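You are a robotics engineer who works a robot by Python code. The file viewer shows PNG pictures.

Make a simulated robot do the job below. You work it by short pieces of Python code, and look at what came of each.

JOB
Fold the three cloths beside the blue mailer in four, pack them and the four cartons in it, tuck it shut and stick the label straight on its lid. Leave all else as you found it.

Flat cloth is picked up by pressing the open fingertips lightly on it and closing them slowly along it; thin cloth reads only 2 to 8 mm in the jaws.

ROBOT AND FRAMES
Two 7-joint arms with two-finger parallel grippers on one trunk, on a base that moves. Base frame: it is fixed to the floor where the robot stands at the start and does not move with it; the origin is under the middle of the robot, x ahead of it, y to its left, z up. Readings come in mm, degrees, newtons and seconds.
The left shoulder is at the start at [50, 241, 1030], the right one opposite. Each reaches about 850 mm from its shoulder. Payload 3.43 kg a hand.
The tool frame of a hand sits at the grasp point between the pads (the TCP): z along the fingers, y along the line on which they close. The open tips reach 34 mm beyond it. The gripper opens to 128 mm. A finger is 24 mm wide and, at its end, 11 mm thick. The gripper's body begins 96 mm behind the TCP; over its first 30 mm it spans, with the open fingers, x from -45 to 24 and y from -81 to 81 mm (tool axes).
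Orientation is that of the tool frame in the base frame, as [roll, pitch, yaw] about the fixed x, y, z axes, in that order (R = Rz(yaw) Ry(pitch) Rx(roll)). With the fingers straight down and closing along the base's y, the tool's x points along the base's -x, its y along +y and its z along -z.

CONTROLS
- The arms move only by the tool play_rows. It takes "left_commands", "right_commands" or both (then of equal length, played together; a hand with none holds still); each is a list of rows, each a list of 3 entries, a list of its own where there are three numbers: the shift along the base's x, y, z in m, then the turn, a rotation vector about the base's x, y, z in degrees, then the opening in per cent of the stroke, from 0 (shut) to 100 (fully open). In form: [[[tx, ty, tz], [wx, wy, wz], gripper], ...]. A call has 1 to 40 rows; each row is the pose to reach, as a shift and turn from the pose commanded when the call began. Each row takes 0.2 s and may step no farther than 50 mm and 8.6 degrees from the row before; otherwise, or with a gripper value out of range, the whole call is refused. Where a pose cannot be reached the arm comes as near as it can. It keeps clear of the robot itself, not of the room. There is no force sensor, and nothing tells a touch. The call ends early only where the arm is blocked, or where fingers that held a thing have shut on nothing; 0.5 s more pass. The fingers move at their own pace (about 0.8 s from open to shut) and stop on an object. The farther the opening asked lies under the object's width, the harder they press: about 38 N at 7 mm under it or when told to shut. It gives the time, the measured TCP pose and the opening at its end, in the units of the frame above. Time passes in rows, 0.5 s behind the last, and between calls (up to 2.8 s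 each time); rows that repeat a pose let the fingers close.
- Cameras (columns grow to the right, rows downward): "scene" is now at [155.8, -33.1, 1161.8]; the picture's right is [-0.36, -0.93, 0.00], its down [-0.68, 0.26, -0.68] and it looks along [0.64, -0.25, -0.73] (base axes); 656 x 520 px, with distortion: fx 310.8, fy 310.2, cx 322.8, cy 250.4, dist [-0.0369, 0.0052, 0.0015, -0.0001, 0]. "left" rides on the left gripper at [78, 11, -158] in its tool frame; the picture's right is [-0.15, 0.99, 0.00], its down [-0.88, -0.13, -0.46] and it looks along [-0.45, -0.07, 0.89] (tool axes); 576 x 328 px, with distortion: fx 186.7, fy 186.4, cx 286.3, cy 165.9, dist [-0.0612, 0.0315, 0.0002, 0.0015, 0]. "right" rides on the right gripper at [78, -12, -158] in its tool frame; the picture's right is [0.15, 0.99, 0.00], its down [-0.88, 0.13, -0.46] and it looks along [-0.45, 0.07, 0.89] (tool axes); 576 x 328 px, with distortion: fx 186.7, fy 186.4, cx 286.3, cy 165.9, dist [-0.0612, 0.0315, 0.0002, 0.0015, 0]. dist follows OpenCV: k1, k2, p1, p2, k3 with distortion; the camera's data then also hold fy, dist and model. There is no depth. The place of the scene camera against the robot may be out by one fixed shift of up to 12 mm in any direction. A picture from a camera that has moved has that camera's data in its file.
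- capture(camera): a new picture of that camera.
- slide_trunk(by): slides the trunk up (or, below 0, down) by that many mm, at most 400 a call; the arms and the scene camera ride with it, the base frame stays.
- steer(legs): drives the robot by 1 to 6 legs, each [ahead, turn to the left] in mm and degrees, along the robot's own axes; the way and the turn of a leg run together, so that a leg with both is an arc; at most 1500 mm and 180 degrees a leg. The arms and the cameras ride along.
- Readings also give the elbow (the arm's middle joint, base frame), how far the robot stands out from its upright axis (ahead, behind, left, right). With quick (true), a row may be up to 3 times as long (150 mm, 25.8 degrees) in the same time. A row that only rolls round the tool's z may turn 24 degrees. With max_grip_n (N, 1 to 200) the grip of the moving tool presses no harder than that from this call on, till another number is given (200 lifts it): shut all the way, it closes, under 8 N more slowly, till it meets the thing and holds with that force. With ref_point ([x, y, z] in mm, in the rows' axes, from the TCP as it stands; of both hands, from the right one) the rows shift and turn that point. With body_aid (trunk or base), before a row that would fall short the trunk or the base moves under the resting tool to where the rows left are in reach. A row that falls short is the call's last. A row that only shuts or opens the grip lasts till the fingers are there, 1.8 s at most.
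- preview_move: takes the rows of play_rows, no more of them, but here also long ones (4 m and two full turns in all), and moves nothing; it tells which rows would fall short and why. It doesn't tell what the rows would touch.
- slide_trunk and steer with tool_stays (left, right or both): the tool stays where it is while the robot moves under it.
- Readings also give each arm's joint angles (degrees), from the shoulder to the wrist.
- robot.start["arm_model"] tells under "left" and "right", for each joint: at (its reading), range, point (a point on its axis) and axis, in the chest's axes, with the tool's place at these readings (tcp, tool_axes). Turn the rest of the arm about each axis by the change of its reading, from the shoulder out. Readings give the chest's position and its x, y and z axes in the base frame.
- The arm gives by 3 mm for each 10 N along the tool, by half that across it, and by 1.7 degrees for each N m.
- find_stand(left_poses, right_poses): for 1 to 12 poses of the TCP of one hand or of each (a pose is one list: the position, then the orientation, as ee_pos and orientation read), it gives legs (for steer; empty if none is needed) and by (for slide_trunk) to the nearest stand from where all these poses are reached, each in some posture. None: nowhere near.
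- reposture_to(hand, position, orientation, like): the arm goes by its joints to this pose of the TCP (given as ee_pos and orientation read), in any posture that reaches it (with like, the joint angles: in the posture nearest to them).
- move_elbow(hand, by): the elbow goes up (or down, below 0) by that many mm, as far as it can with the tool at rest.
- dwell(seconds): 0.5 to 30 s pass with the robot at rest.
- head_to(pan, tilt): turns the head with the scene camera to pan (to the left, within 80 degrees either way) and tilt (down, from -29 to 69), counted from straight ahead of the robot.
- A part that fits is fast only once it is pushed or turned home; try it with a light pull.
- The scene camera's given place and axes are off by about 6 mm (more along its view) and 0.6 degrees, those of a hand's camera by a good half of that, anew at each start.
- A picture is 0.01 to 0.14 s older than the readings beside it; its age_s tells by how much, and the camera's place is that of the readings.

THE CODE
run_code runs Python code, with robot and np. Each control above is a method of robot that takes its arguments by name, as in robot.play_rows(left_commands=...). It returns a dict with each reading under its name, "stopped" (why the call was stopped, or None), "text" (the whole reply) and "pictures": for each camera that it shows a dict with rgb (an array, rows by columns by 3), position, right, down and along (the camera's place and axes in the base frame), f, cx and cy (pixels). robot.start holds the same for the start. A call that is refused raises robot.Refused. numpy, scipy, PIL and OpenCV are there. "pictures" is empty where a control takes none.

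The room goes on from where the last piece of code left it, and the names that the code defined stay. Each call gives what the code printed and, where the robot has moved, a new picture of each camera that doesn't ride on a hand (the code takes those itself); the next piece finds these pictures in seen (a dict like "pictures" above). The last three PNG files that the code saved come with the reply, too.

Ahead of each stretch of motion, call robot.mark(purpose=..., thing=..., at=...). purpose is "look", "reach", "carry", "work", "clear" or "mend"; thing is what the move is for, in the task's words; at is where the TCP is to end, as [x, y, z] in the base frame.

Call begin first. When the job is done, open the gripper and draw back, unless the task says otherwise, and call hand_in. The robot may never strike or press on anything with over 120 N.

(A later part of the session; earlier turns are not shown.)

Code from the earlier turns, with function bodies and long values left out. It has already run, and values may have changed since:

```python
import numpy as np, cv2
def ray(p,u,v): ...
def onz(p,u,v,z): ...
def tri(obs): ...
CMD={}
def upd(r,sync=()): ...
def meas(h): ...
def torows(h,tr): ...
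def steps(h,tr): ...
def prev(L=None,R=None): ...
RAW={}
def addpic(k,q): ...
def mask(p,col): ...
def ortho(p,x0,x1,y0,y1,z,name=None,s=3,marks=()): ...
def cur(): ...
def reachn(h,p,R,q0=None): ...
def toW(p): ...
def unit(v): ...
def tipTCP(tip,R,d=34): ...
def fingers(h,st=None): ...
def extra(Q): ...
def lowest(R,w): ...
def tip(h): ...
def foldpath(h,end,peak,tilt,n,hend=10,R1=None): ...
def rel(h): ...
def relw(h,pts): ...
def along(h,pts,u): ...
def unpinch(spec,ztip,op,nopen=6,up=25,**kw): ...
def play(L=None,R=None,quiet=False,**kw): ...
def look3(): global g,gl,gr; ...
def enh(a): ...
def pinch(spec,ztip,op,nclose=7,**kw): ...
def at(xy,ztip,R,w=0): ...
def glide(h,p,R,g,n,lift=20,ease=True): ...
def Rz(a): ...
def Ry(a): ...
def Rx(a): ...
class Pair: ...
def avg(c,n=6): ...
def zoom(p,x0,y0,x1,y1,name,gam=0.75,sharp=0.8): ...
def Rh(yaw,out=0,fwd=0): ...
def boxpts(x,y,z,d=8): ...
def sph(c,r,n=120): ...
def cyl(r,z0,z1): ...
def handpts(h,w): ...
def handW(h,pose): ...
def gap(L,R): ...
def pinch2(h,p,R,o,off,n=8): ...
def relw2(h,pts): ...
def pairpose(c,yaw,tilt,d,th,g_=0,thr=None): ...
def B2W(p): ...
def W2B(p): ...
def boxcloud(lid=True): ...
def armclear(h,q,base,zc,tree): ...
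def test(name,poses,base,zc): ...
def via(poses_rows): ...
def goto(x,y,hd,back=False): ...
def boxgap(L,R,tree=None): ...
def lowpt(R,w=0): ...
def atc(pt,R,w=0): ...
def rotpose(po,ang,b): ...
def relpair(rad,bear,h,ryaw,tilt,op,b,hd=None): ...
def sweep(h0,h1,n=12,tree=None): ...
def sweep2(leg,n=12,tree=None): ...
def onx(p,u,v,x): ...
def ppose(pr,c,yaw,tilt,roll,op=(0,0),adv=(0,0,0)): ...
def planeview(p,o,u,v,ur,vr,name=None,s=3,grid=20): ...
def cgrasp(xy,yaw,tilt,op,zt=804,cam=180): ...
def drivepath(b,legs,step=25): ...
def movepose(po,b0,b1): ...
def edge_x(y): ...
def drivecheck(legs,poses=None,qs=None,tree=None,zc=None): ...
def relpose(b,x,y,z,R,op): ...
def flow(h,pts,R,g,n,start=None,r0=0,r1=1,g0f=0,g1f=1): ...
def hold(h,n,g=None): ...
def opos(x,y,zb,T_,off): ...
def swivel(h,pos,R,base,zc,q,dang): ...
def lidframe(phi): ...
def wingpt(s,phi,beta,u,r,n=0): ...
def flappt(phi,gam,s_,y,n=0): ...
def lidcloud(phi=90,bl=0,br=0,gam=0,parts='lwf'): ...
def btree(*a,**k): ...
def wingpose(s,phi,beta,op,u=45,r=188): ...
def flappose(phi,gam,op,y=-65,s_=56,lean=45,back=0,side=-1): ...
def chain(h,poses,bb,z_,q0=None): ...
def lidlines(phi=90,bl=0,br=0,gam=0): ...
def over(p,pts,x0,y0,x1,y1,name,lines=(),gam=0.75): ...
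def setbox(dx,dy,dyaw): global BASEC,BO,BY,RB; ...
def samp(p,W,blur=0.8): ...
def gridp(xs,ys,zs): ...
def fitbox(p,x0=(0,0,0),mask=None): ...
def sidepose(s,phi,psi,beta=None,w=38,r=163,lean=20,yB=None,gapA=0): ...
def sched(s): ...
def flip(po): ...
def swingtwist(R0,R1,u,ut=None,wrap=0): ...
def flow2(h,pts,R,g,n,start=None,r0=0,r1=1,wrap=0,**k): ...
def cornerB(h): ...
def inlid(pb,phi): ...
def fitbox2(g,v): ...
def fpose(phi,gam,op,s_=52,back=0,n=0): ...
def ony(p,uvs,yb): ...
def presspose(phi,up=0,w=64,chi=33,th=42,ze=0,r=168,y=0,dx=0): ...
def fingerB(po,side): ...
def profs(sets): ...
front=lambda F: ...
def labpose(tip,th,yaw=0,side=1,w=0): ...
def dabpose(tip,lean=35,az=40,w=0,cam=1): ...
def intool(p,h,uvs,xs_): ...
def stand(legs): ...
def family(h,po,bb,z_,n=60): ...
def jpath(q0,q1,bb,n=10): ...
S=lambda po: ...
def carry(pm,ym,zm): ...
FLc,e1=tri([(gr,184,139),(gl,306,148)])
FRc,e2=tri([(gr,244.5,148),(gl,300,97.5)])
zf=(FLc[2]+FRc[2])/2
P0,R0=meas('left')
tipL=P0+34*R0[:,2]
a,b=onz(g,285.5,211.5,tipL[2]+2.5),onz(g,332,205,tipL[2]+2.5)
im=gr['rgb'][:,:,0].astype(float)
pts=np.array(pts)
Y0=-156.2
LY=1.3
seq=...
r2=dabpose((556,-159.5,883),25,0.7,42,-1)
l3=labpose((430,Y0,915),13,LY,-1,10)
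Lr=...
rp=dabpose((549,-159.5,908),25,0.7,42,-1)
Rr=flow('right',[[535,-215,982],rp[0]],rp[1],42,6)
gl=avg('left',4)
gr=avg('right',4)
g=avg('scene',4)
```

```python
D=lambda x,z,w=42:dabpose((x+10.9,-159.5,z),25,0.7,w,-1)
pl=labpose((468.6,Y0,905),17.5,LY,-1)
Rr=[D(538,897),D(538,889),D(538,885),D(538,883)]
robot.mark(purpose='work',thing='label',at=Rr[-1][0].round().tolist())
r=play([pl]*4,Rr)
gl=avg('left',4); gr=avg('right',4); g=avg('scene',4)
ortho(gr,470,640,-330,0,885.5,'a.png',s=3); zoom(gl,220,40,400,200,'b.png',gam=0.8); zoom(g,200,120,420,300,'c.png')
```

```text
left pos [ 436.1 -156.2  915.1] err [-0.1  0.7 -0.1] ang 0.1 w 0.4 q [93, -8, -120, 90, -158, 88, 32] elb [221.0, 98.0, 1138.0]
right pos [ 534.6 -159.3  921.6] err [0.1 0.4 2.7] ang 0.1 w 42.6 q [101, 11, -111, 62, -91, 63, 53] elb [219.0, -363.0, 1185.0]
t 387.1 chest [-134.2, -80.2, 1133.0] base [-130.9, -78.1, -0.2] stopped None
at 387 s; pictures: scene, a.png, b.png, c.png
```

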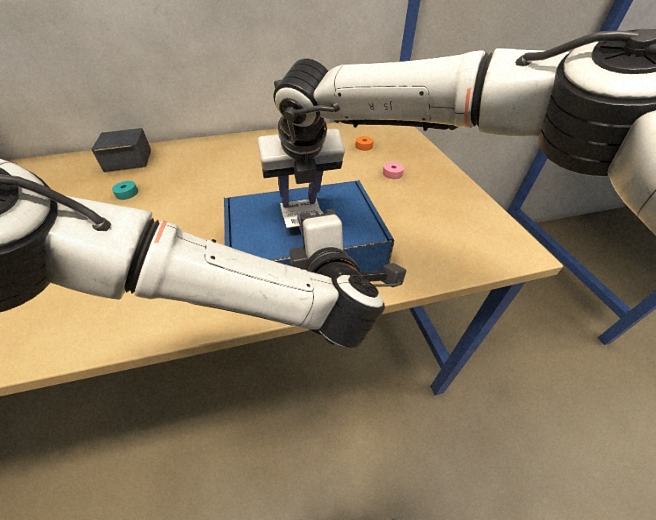

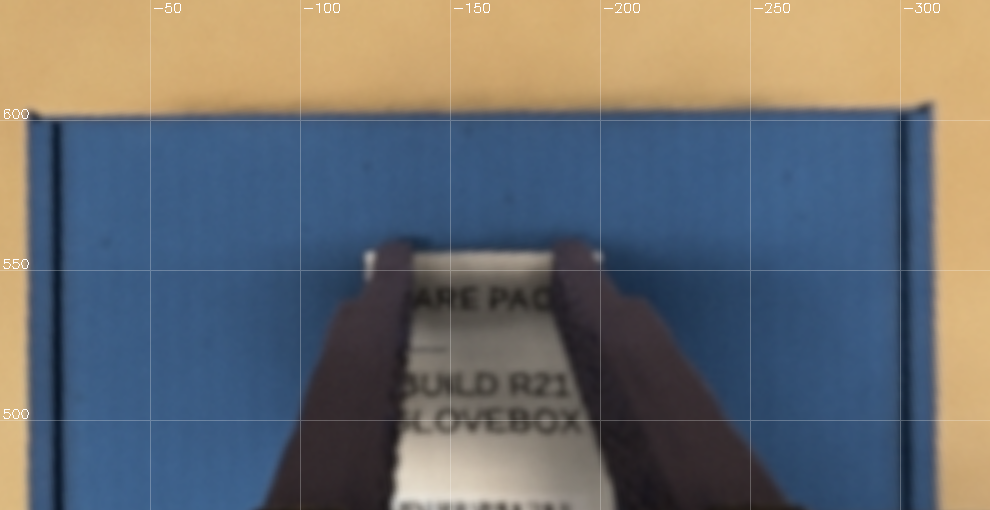

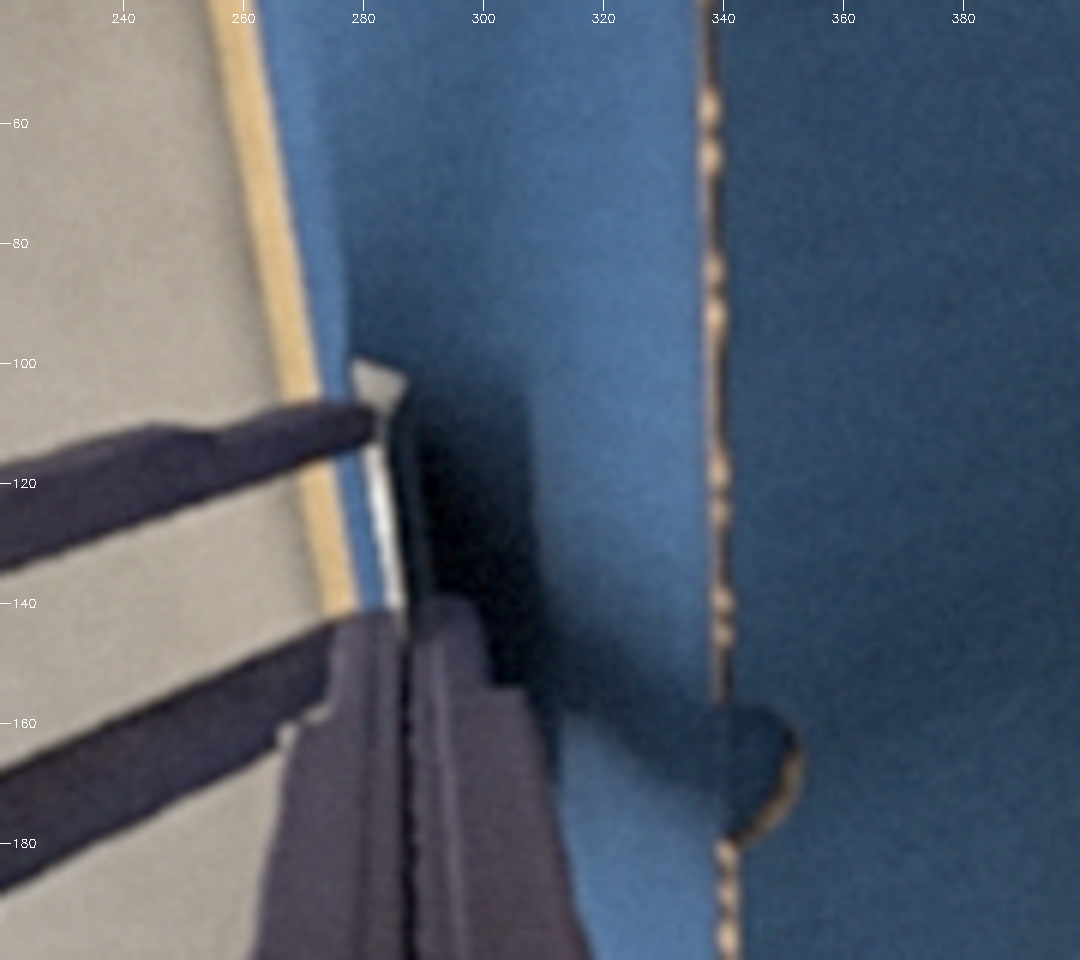

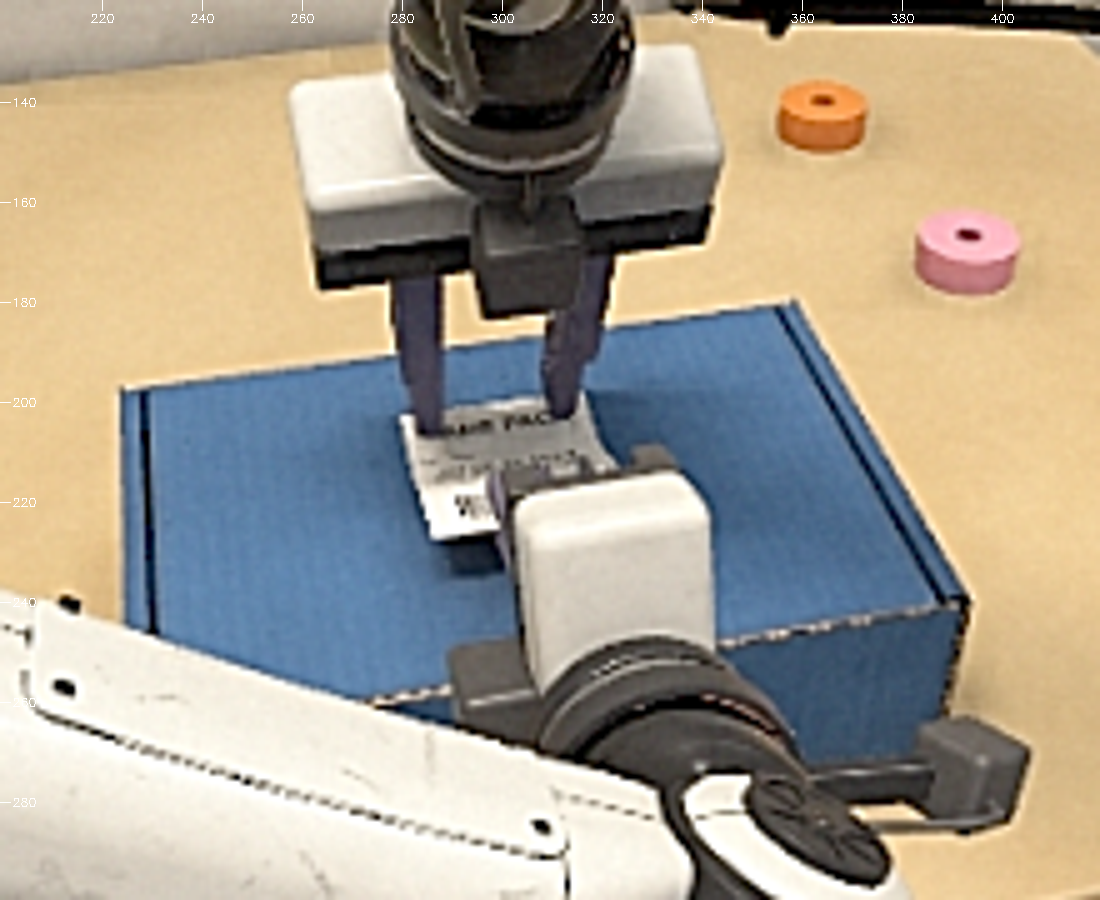

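```python
a_=pl[1][:,2]
o1=(pl[0],pl[1],12); o2=(pl[0]-14*a_+[0,0,-2],pl[1],12); o3=(pl[0]-32*a_+[0,0,-2],pl[1],14)
pk=labpose((440,130,975),24,-18,-1,50)
Lr=[o1,o2,o3]+flow('left',[o3[0]+[-4,45,22],pk[0]],pk[1],50,10,start=o3)
Rh_=hold('right',len(Lr))
print(boxgap(Lr,None),gap(Lr,Rh_)); prev(Lr,None)
robot.mark(purpose='clear',thing='label',at=pk[0].round().tolist())
r=play(Lr[:3],None)
gl=avg('left',4); gr=avg('right',4); g=avg('scene',4)
zoom(gl,220,40,400,200,'b.png',gam=0.8); zoom(g,200,120,420,300,'c.png')
```

```text
[[4, 6, 10, 18, 27, 34, 41, 47, 55, 76, 102, 125, 145]] [42, 54, 62, 53, 45, 44, 41, 60, 90, 122, 151, 177, 198]
rows 13 {'left': (np.float64(37.2), np.float64(2.0))}
left hand would fall short: row 9, 10, 11, 12, 13 (row 9: joint 3, 5 at its end (1 is at the shoulder); short by 9.0 mm and 1.0 degrees; another posture of the arm reaches the last pose; with body_aid the robot looks for a place from which the rows are in reach)
left pos [ 405.1 -156.5  923.3] err [-0.6  1.1  0.5] ang 0.2 w 12.4 q [94, -8, -119, 96, -157, 93, 33] elb [221.0, 97.0, 1142.9]
right pos [ 534.5 -159.2  921.5] err [-0.   0.5  2.6] ang 0.1 w 42.4 q [101, 11, -111, 62, -91, 63, 53] elb [219.0, -363.0, 1185.0]
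t 388.6 chest [-134.3, -80.1, 1132.9] base [-130.9, -78.1, -0.2] stopped None
at 389 s; pictures: scene, b.png, c.png
```

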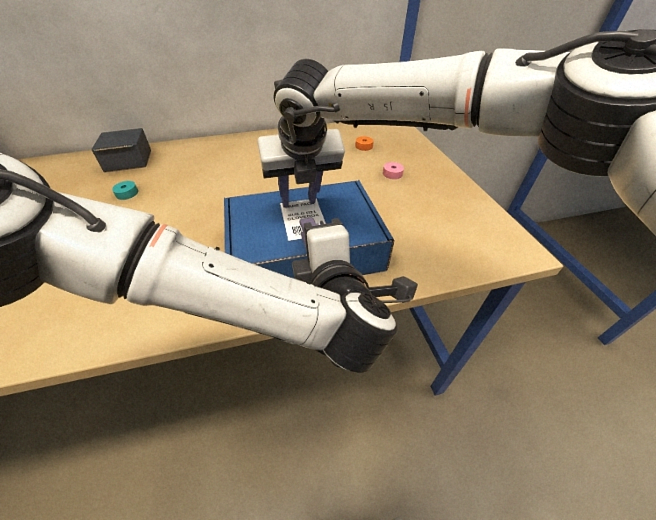

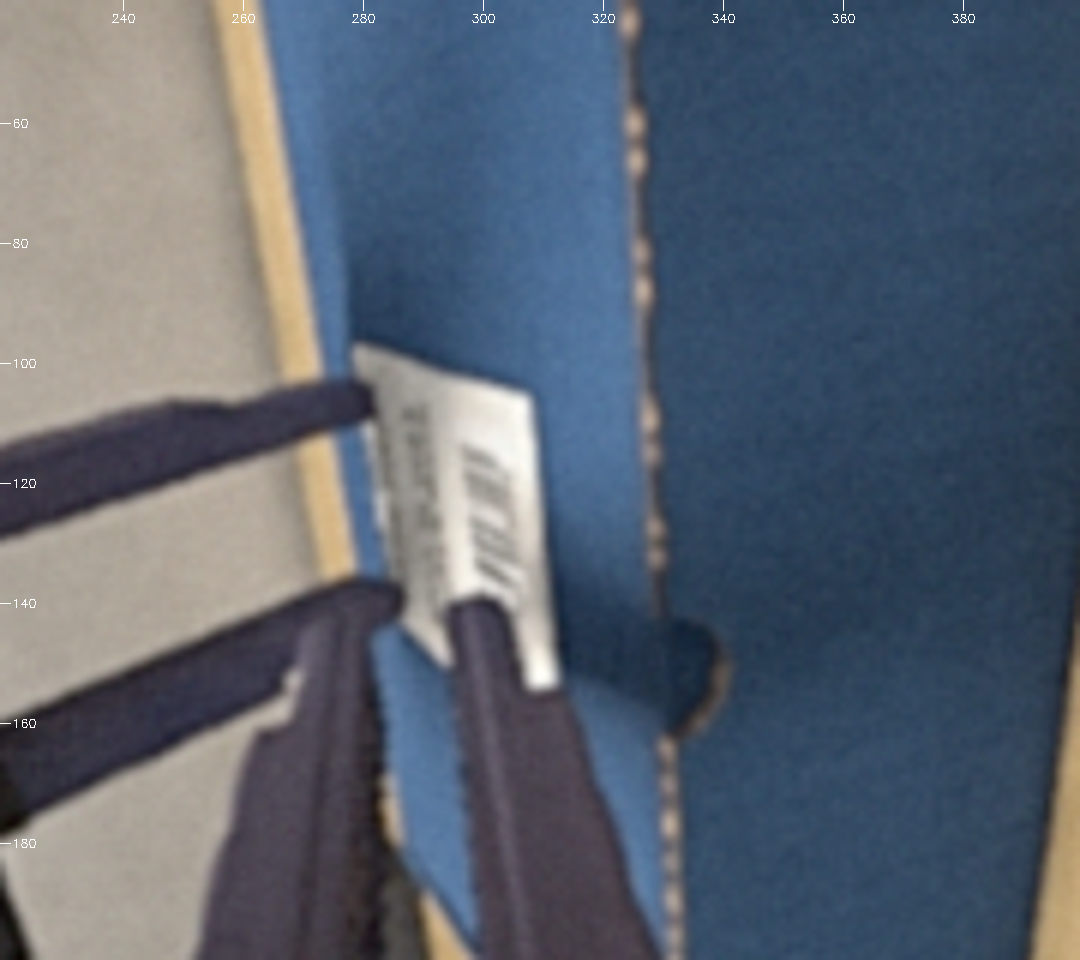

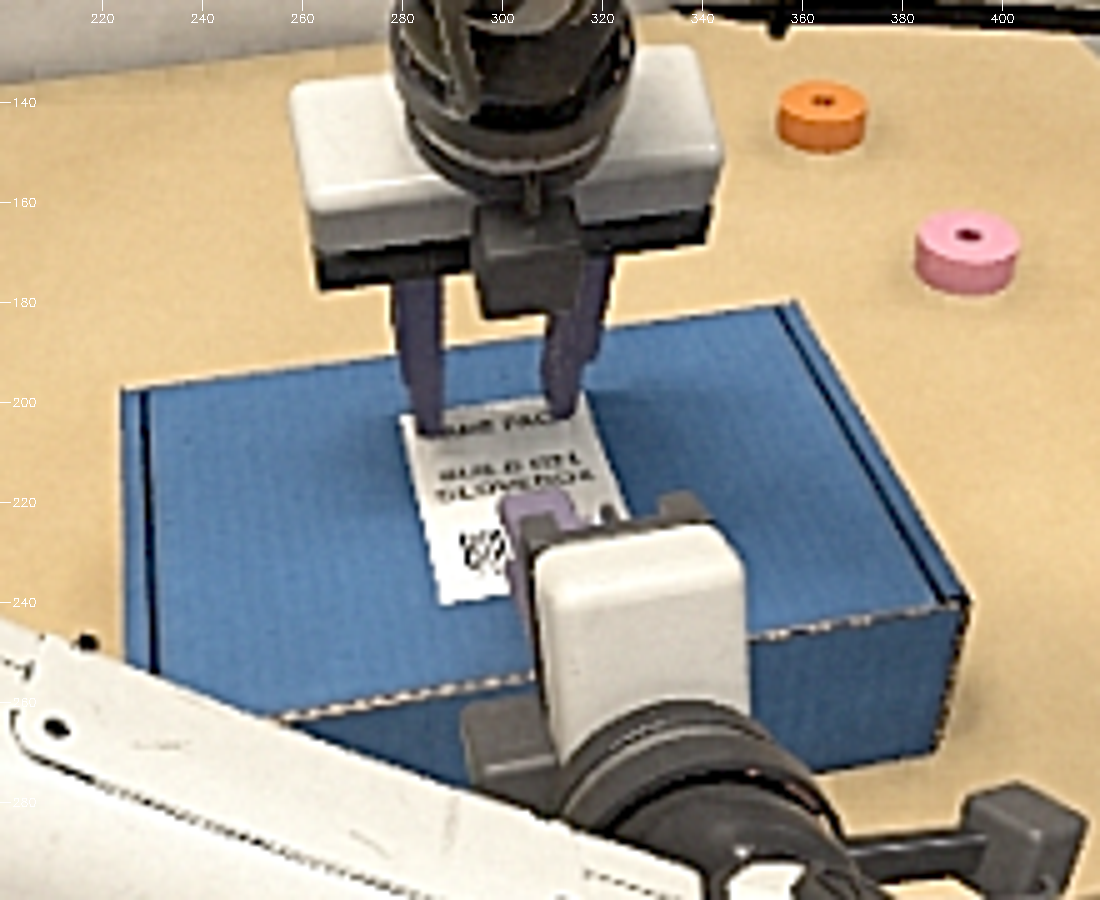

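```python
p0=CMD['left'][0]; best=None
for th_,yw in((30,-35),(35,-45),(45,-30),(30,-55)):
    pk=labpose((450,70,965),th_,yw,-1,50)
    Lr=flow('left',[p0+[0,45,22],pk[0]],pk[1],50,9)
    t=robot.preview_move(left_commands=torows('left',Lr))['text']; print(th_,yw,t[:130],boxgap(Lr,None),steps('left',Lr))
    if t.startswith('every') and best is None: best=Lr
Lr=best
def dab(x): return [D(x+9,890.5),D(x,889),D(x,882.5),D(x,882.5),D(x,882.5)]
Rr=hold('right',4)+[D(536,889.5)]+dab(502)+[D(500,889.5)]+dab(464)
print(gap(Lr,Rr)); prev(Lr,Rr)
```

```text
30 -35 left hand would fall short: row 5, 6, 7, 8 (row 5: joint 5 at its end (1 is at the shoulder); short by 17.0 mm and 2.0 degrees; an [[17, 25, 31, 38, 43, 47, 59, 77, 94]] (np.float64(34.3), np.float64(4.3))
35 -45 every row is in reach [[17, 25, 31, 38, 44, 49, 63, 82, 100]] (np.float64(34.9), np.float64(5.5))
45 -30 every row is in reach [[16, 23, 30, 37, 44, 49, 62, 81, 99]] (np.float64(34.0), np.float64(4.6))
30 -55 left hand would fall short: row 4, 5, 6, 7, 8, 9 (row 4: joint 3, 5 at its end (1 is at the shoulder); short by 24.0 mm and 5.0 de [[17, 25, 32, 38, 43, 48, 62, 82, 100]] (np.float64(35.3), np.float64(6.4))
[51, 44, 41, 37, 46, 65, 91, 113, 131, 131, 131, 133, 134, 132, 132, 132]
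rows 16 {'left': (np.float64(34.9), np.float64(5.5)), 'right': (np.float64(27.0), 0)}
every row is in reach
at 389 s; pictures: scene
```

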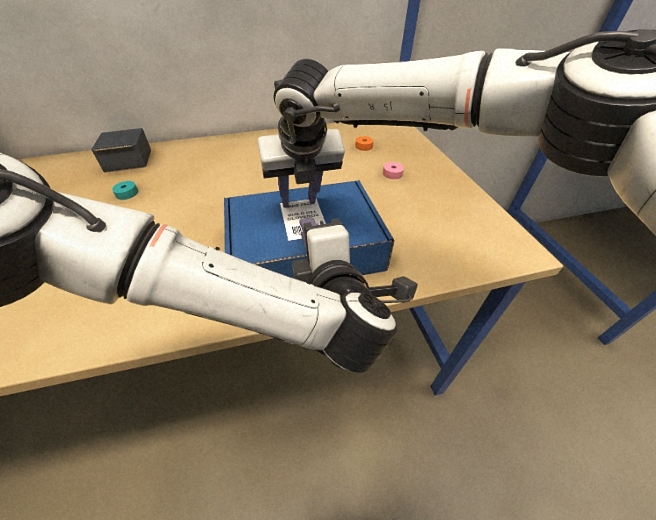

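```python
def dab(x,n): return [D(x+6,893),D(x,888.5)]+[D(x,882)]*n
Rr=hold('right',4)+[D(537,892)]+dab(502,3)
robot.mark(purpose='work',thing='label',at=D(464,885)[0].round().tolist())
r=play(Lr,Rr)
Rr=[D(501,892)]+dab(464,3)
r=play(None,Rr)
gr=avg('right',4); g=avg('scene',4); gl=avg('left',4)
zoom(g,200,120,420,300,'c.png'); zoom(gl,150,20,450,220,'b.png',gam=0.8)
```

```text
left pos [430.   90.7 985.2] err [-0.3  1.   0.7] ang 0.2 w 50.4 q [102, 63, -107, 110, -89, 28, -87] elb [73.0, 428.0, 1158.0]
right pos [ 498.4 -158.9  919.6] err [-0.1  0.8  1.7] ang 0.1 w 42.4 q [104, 15, -112, 74, -94, 63, 61] elb [212.0, -386.0, 1197.0]
t 392.2 chest [-134.2, -80.1, 1131.4] base [-130.9, -78.0, -0.2] stopped None
left pos [430.1  90.5 985. ] err [-0.2  0.8  0.5] ang 0.1 w 50.4 q [102, 63, -107, 110, -89, 28, -87] elb [73.0, 428.0, 1159.0]
right pos [ 460.6 -159.3  918.8] err [0.1 0.4 0.9] ang 0.1 w 42.6 q [106, 19, -113, 86, -97, 64, 69] elb [204.0, -406.0, 1208.0]
t 393.5 chest [-134.0, -80.1, 1131.4] base [-130.9, -78.1, -0.2] stopped None
at 394 s; pictures: scene, c.png, b.png
```

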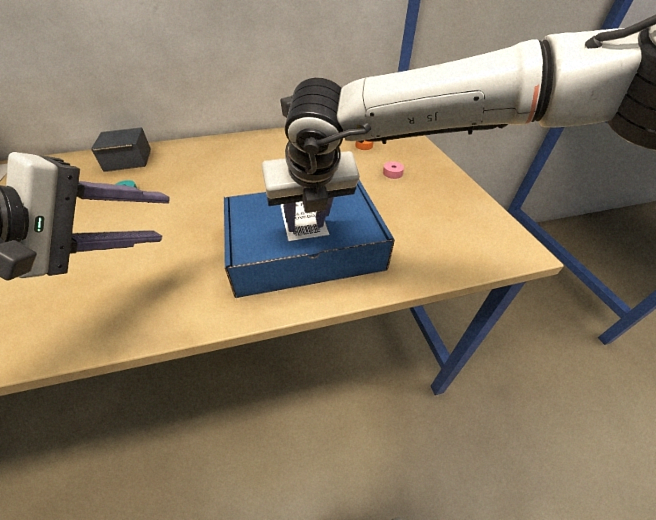

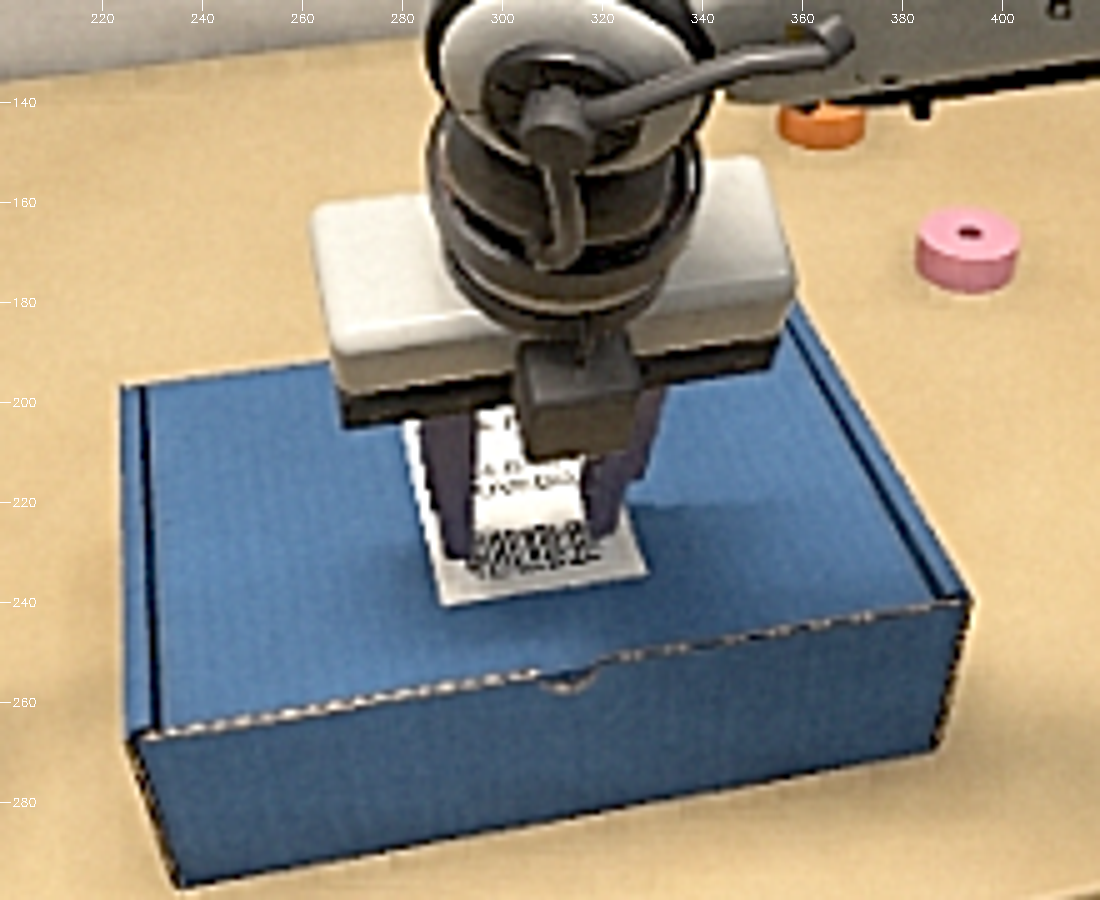

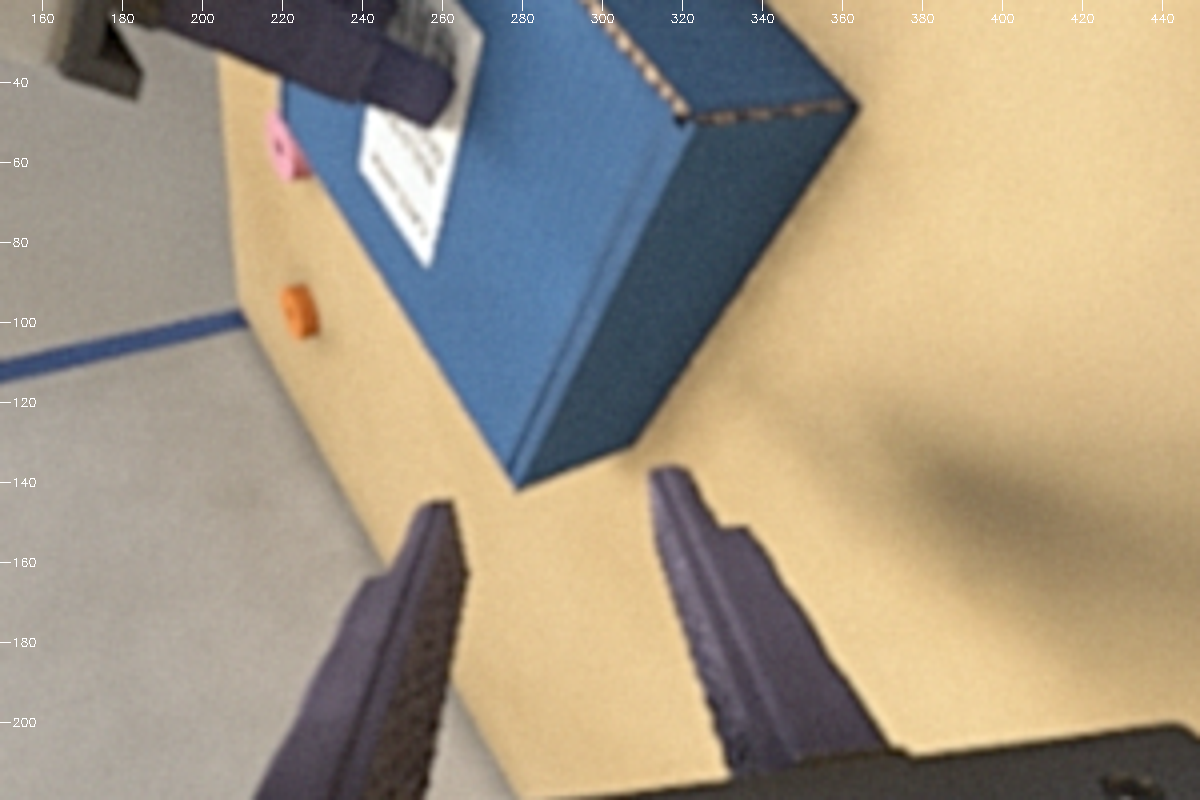

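```python
r=play(None,[D(464,880.5),D(464,879.5),D(464,879.5)])
g=avg('scene',6); gl=avg('left',4)
zoom(g,200,160,420,310,'c.png'); zoom(gl,200,0,400,160,'b.png',gam=0.8)
```

```text
left pos [429.8  90.5 985.3] err [-0.5  0.8  0.8] ang 0.1 w 50.4 q [102, 63, -107, 110, -89, 27, -87] elb [73.0, 428.0, 1159.0]
right pos [ 460.6 -159.3  918.7] err [0.1 0.4 3.3] ang 0.1 w 42.6 q [106, 19, -113, 86, -97, 64, 70] elb [204.0, -406.0, 1207.0]
t 394.2 chest [-134.4, -80.2, 1131.5] base [-130.9, -78.1, -0.2] stopped None
at 394 s; pictures: scene, c.png, b.png
```

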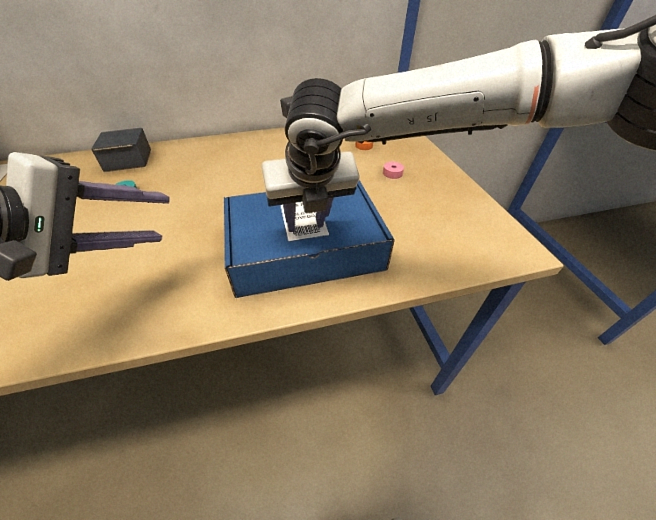

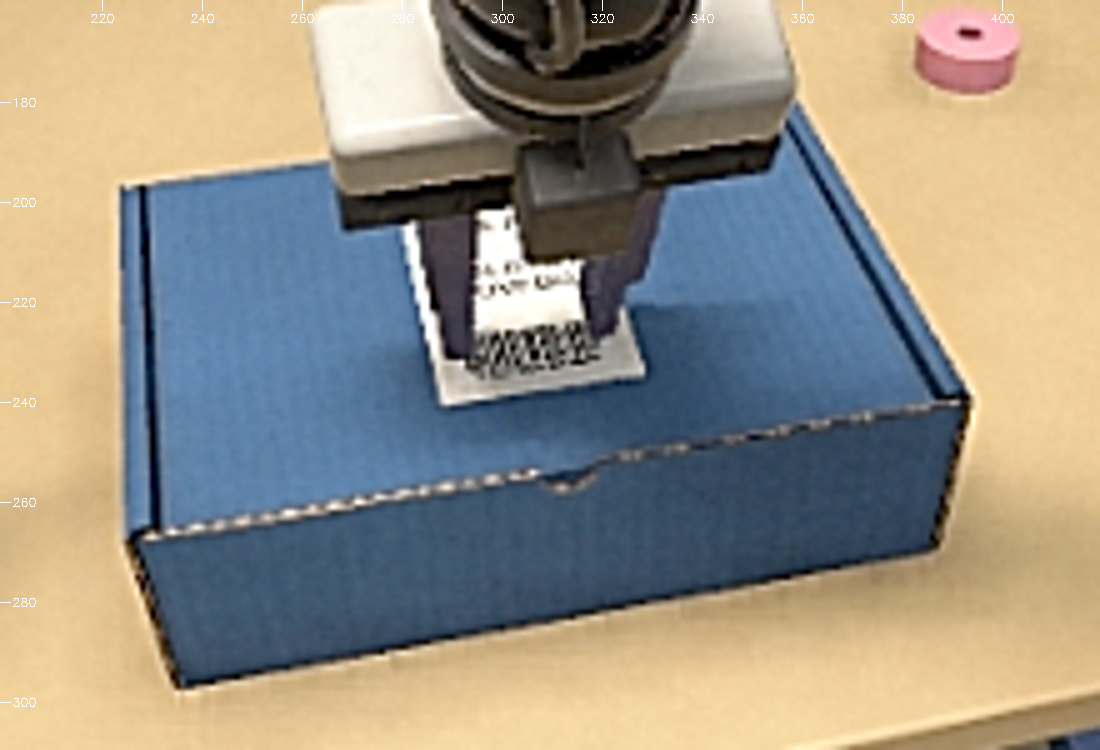

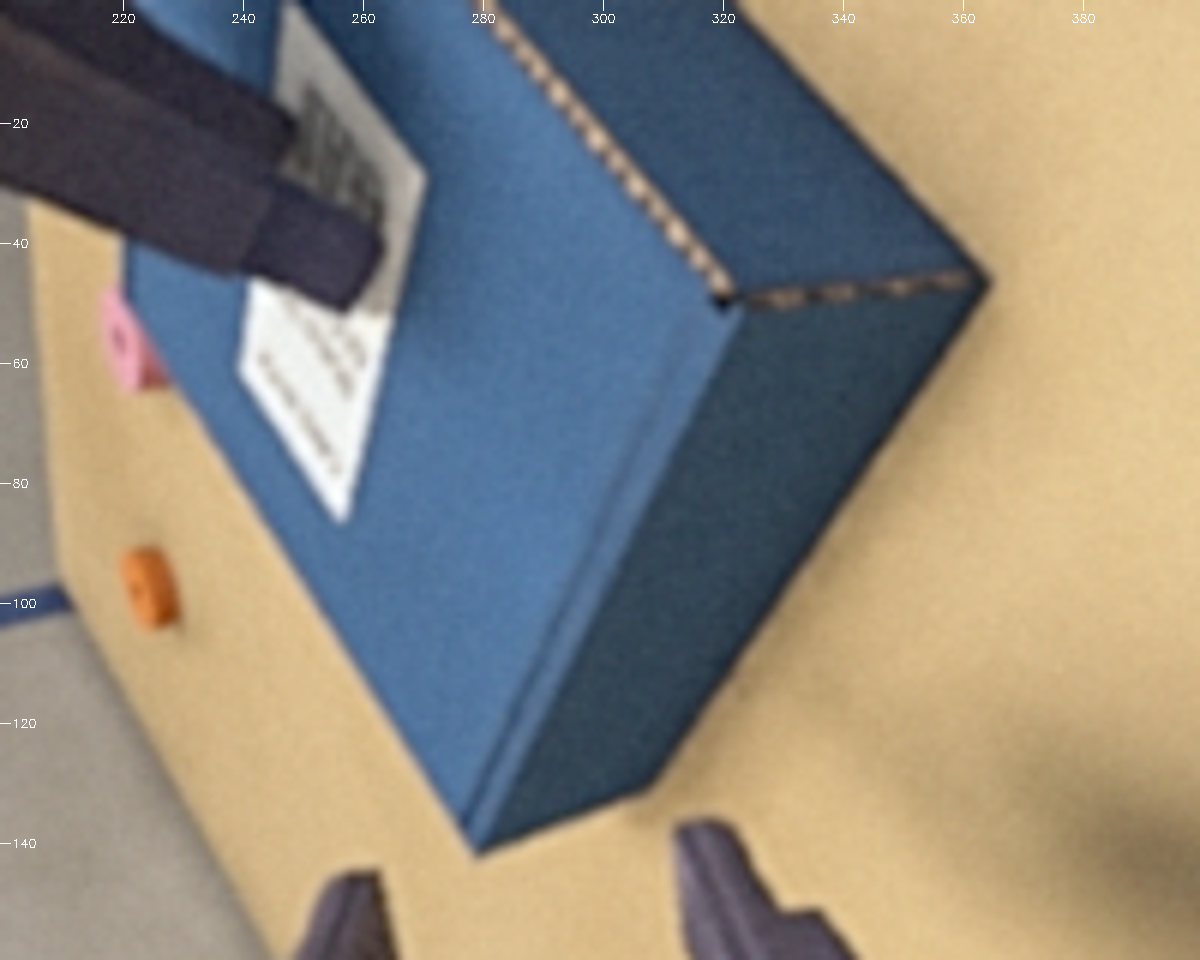

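```python
robot.mark(purpose='work',thing='label',at=D(501,884)[0].round().tolist())
r=play(None,[D(466,891),D(495,892),D(501,887),D(501,880.5),D(501,880.5),D(501,880.5)])
pk=dabpose((500,-340,1010),25,0.7,60,-1); p0=CMD['right'][0]
Rr=flow('right',[p0+[0,-2,30],p0+[-4,-50,90],pk[0]],pk[1],60,9,g0f=0.3)
robot.mark(purpose='clear',thing='label',at=pk[0].round().tolist())
r=play(None,Rr)
g=avg('scene',10); gr=avg('right',6); gl=avg('left',4)
ortho(g,370,640,-340,20,884,'a.png',s=3); ortho(gr,390,640,-340,20,884,'b.png',s=3); zoom(g,200,160,420,310,'c.png')
```

```text
left pos [429.6  90.5 985.1] err [-0.7  0.8  0.6] ang 0.1 w 50.4 q [102, 63, -107, 110, -90, 27, -87] elb [73.0, 428.0, 1160.0]
right pos [ 497.4 -159.1  919.6] err [-0.1  0.6  3.2] ang 0.1 w 42.6 q [104, 15, -113, 75, -94, 62, 62] elb [212.0, -386.0, 1199.0]
t 395.5 chest [-134.4, -80.2, 1133.3] base [-130.9, -78.1, -0.2] stopped None
left pos [430.1  90.9 984.6] err [-0.2  1.2  0.1] ang 0.1 w 50.4 q [102, 63, -107, 110, -89, 27, -87] elb [73.0, 428.0, 1160.0]
right pos [ 485.8 -339.9 1046.2] err [0.2 0.3 0.3] ang 0.3 w 59.6 q [117, 41, -108, 82, -85, 73, 39] elb [138.0, -511.0, 1239.0]
t 397.8 chest [-133.8, -80.0, 1133.3] base [-130.9, -78.0, -0.2] stopped None
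at 398 s; pictures: scene, a.png, b.png, c.png
```

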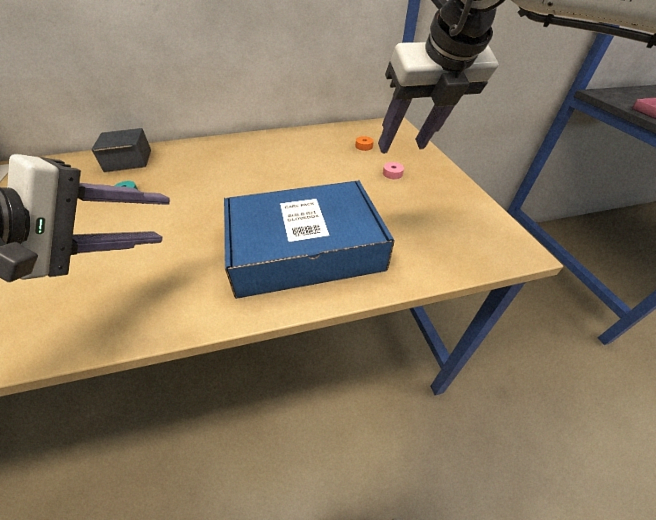

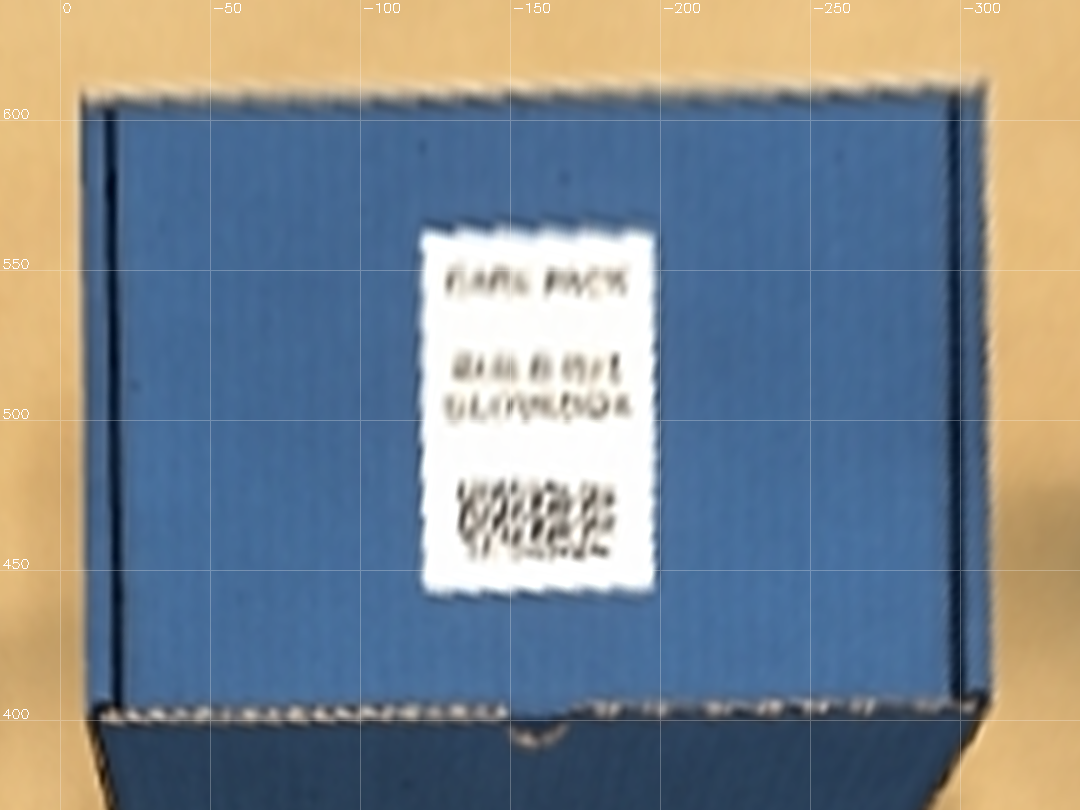

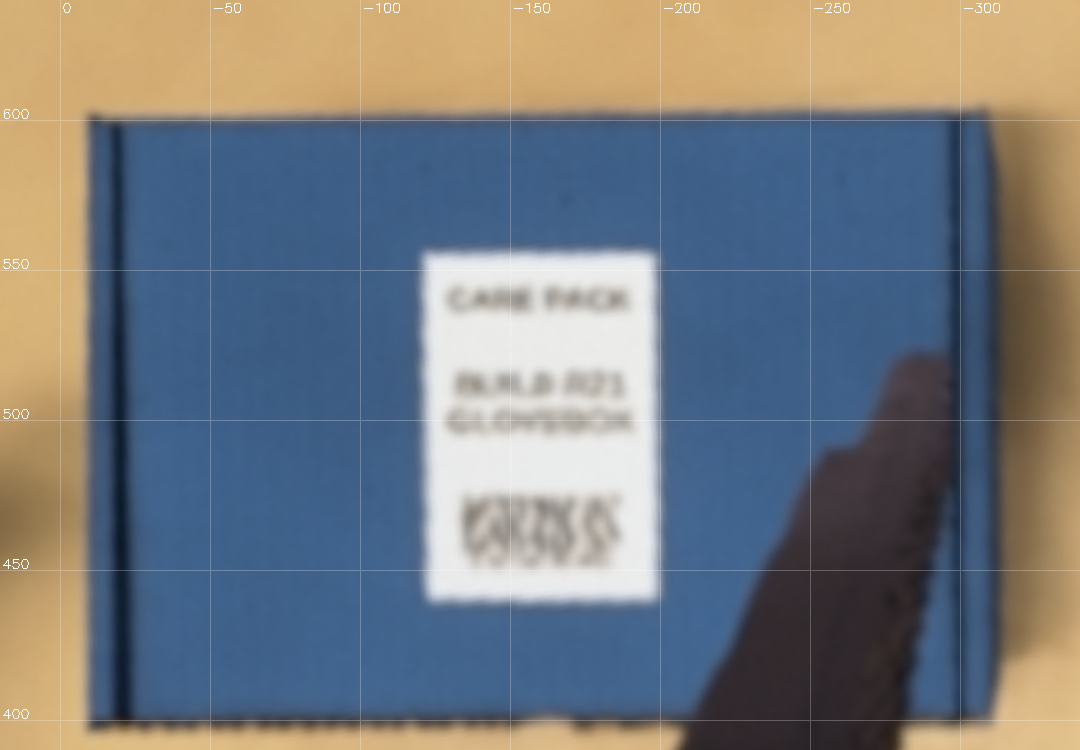

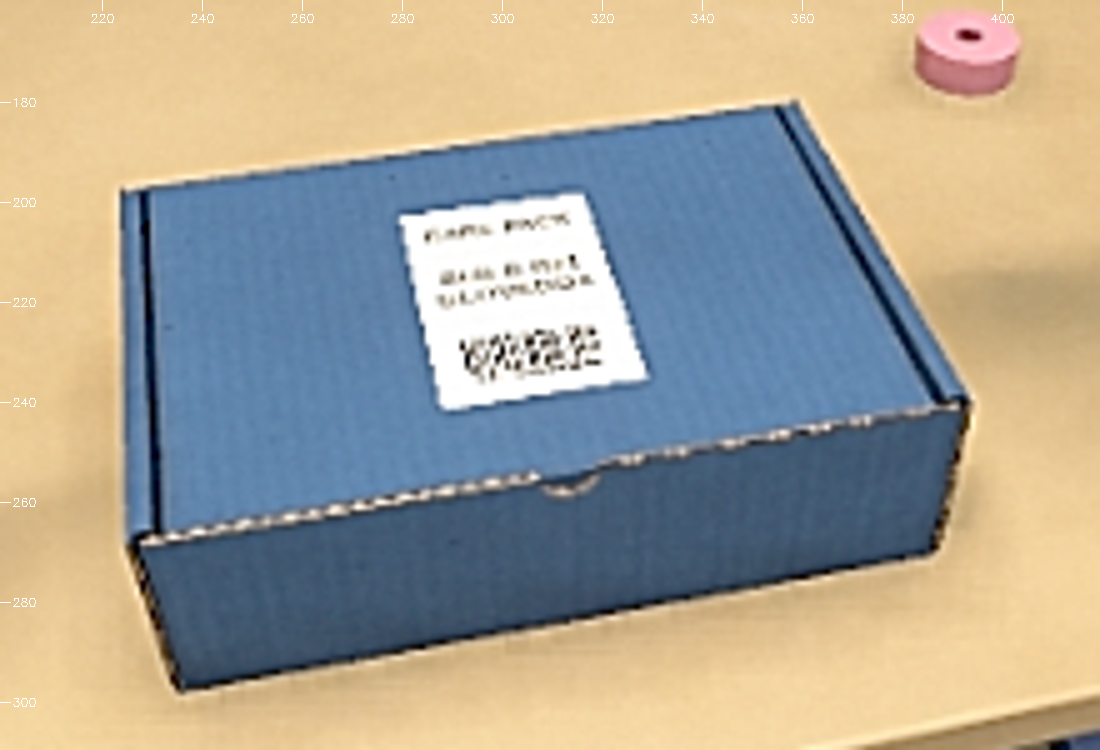

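```python
g1=g
r=robot.dwell(seconds=3); upd(r)
g=avg('scene',10)
d=np.abs(g['rgb'].astype(float)-g1['rgb']).mean(2)[170:300,215:400]; print('change over the mailer',d.mean().round(2),d.max().round())
c0=RAW['c0']
for nm,z,a,b in(('pink',821,(425,211),(393,166.5)),('orange',821,(387,173.5),(364,139.5)),('dispenser corner',800,(130.5,207.5),(146,166))):
    print(nm,np.round(onz(c0,*a,z)),np.round(onz(g,*b,z)))
zoom(g,60,100,460,320,'a.png')
```

```text
change over the mailer 1.01 31.0
pink [ 750. -459.  821.] [ 751. -459.  821.]
orange [ 926. -431.  821.] [ 928. -432.  821.]
dispenser corner [948. 241. 800.] [948. 239. 800.]
at 401 s; pictures: scene, a.png
```

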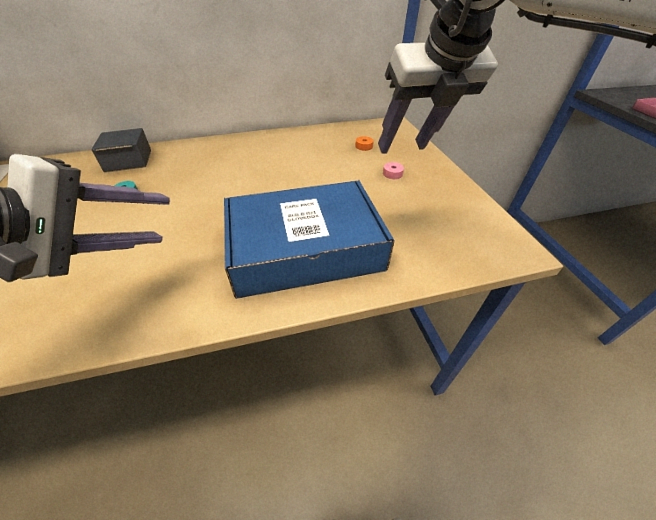

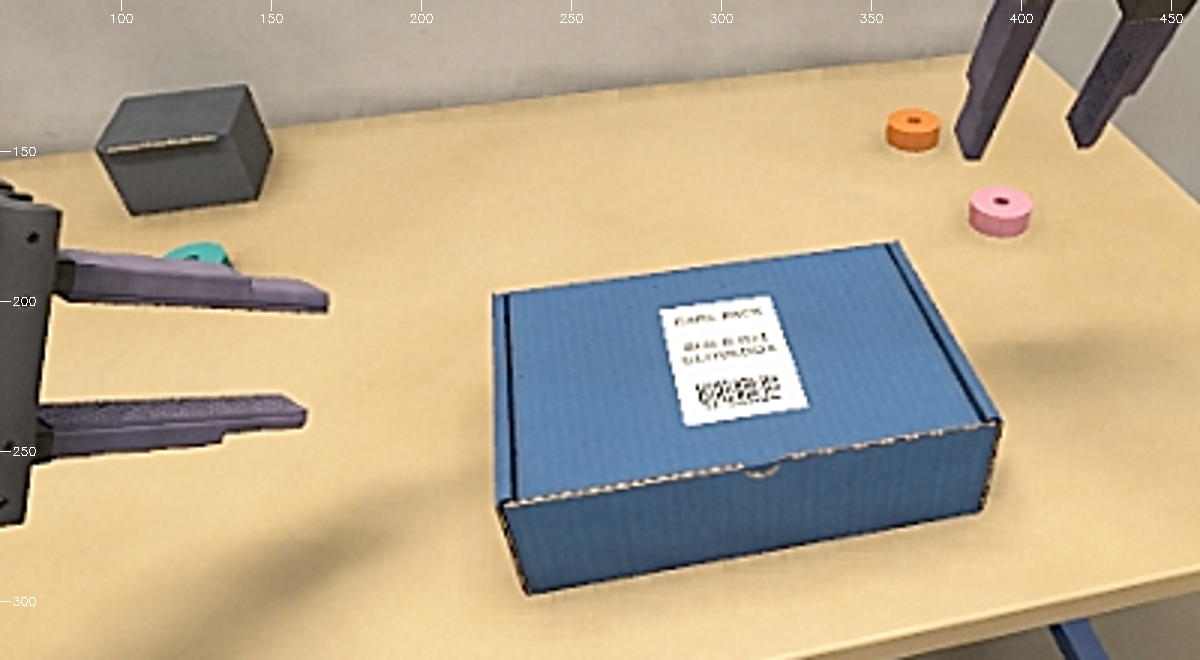

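Request:
hand_in()

```text
Handed in.
```

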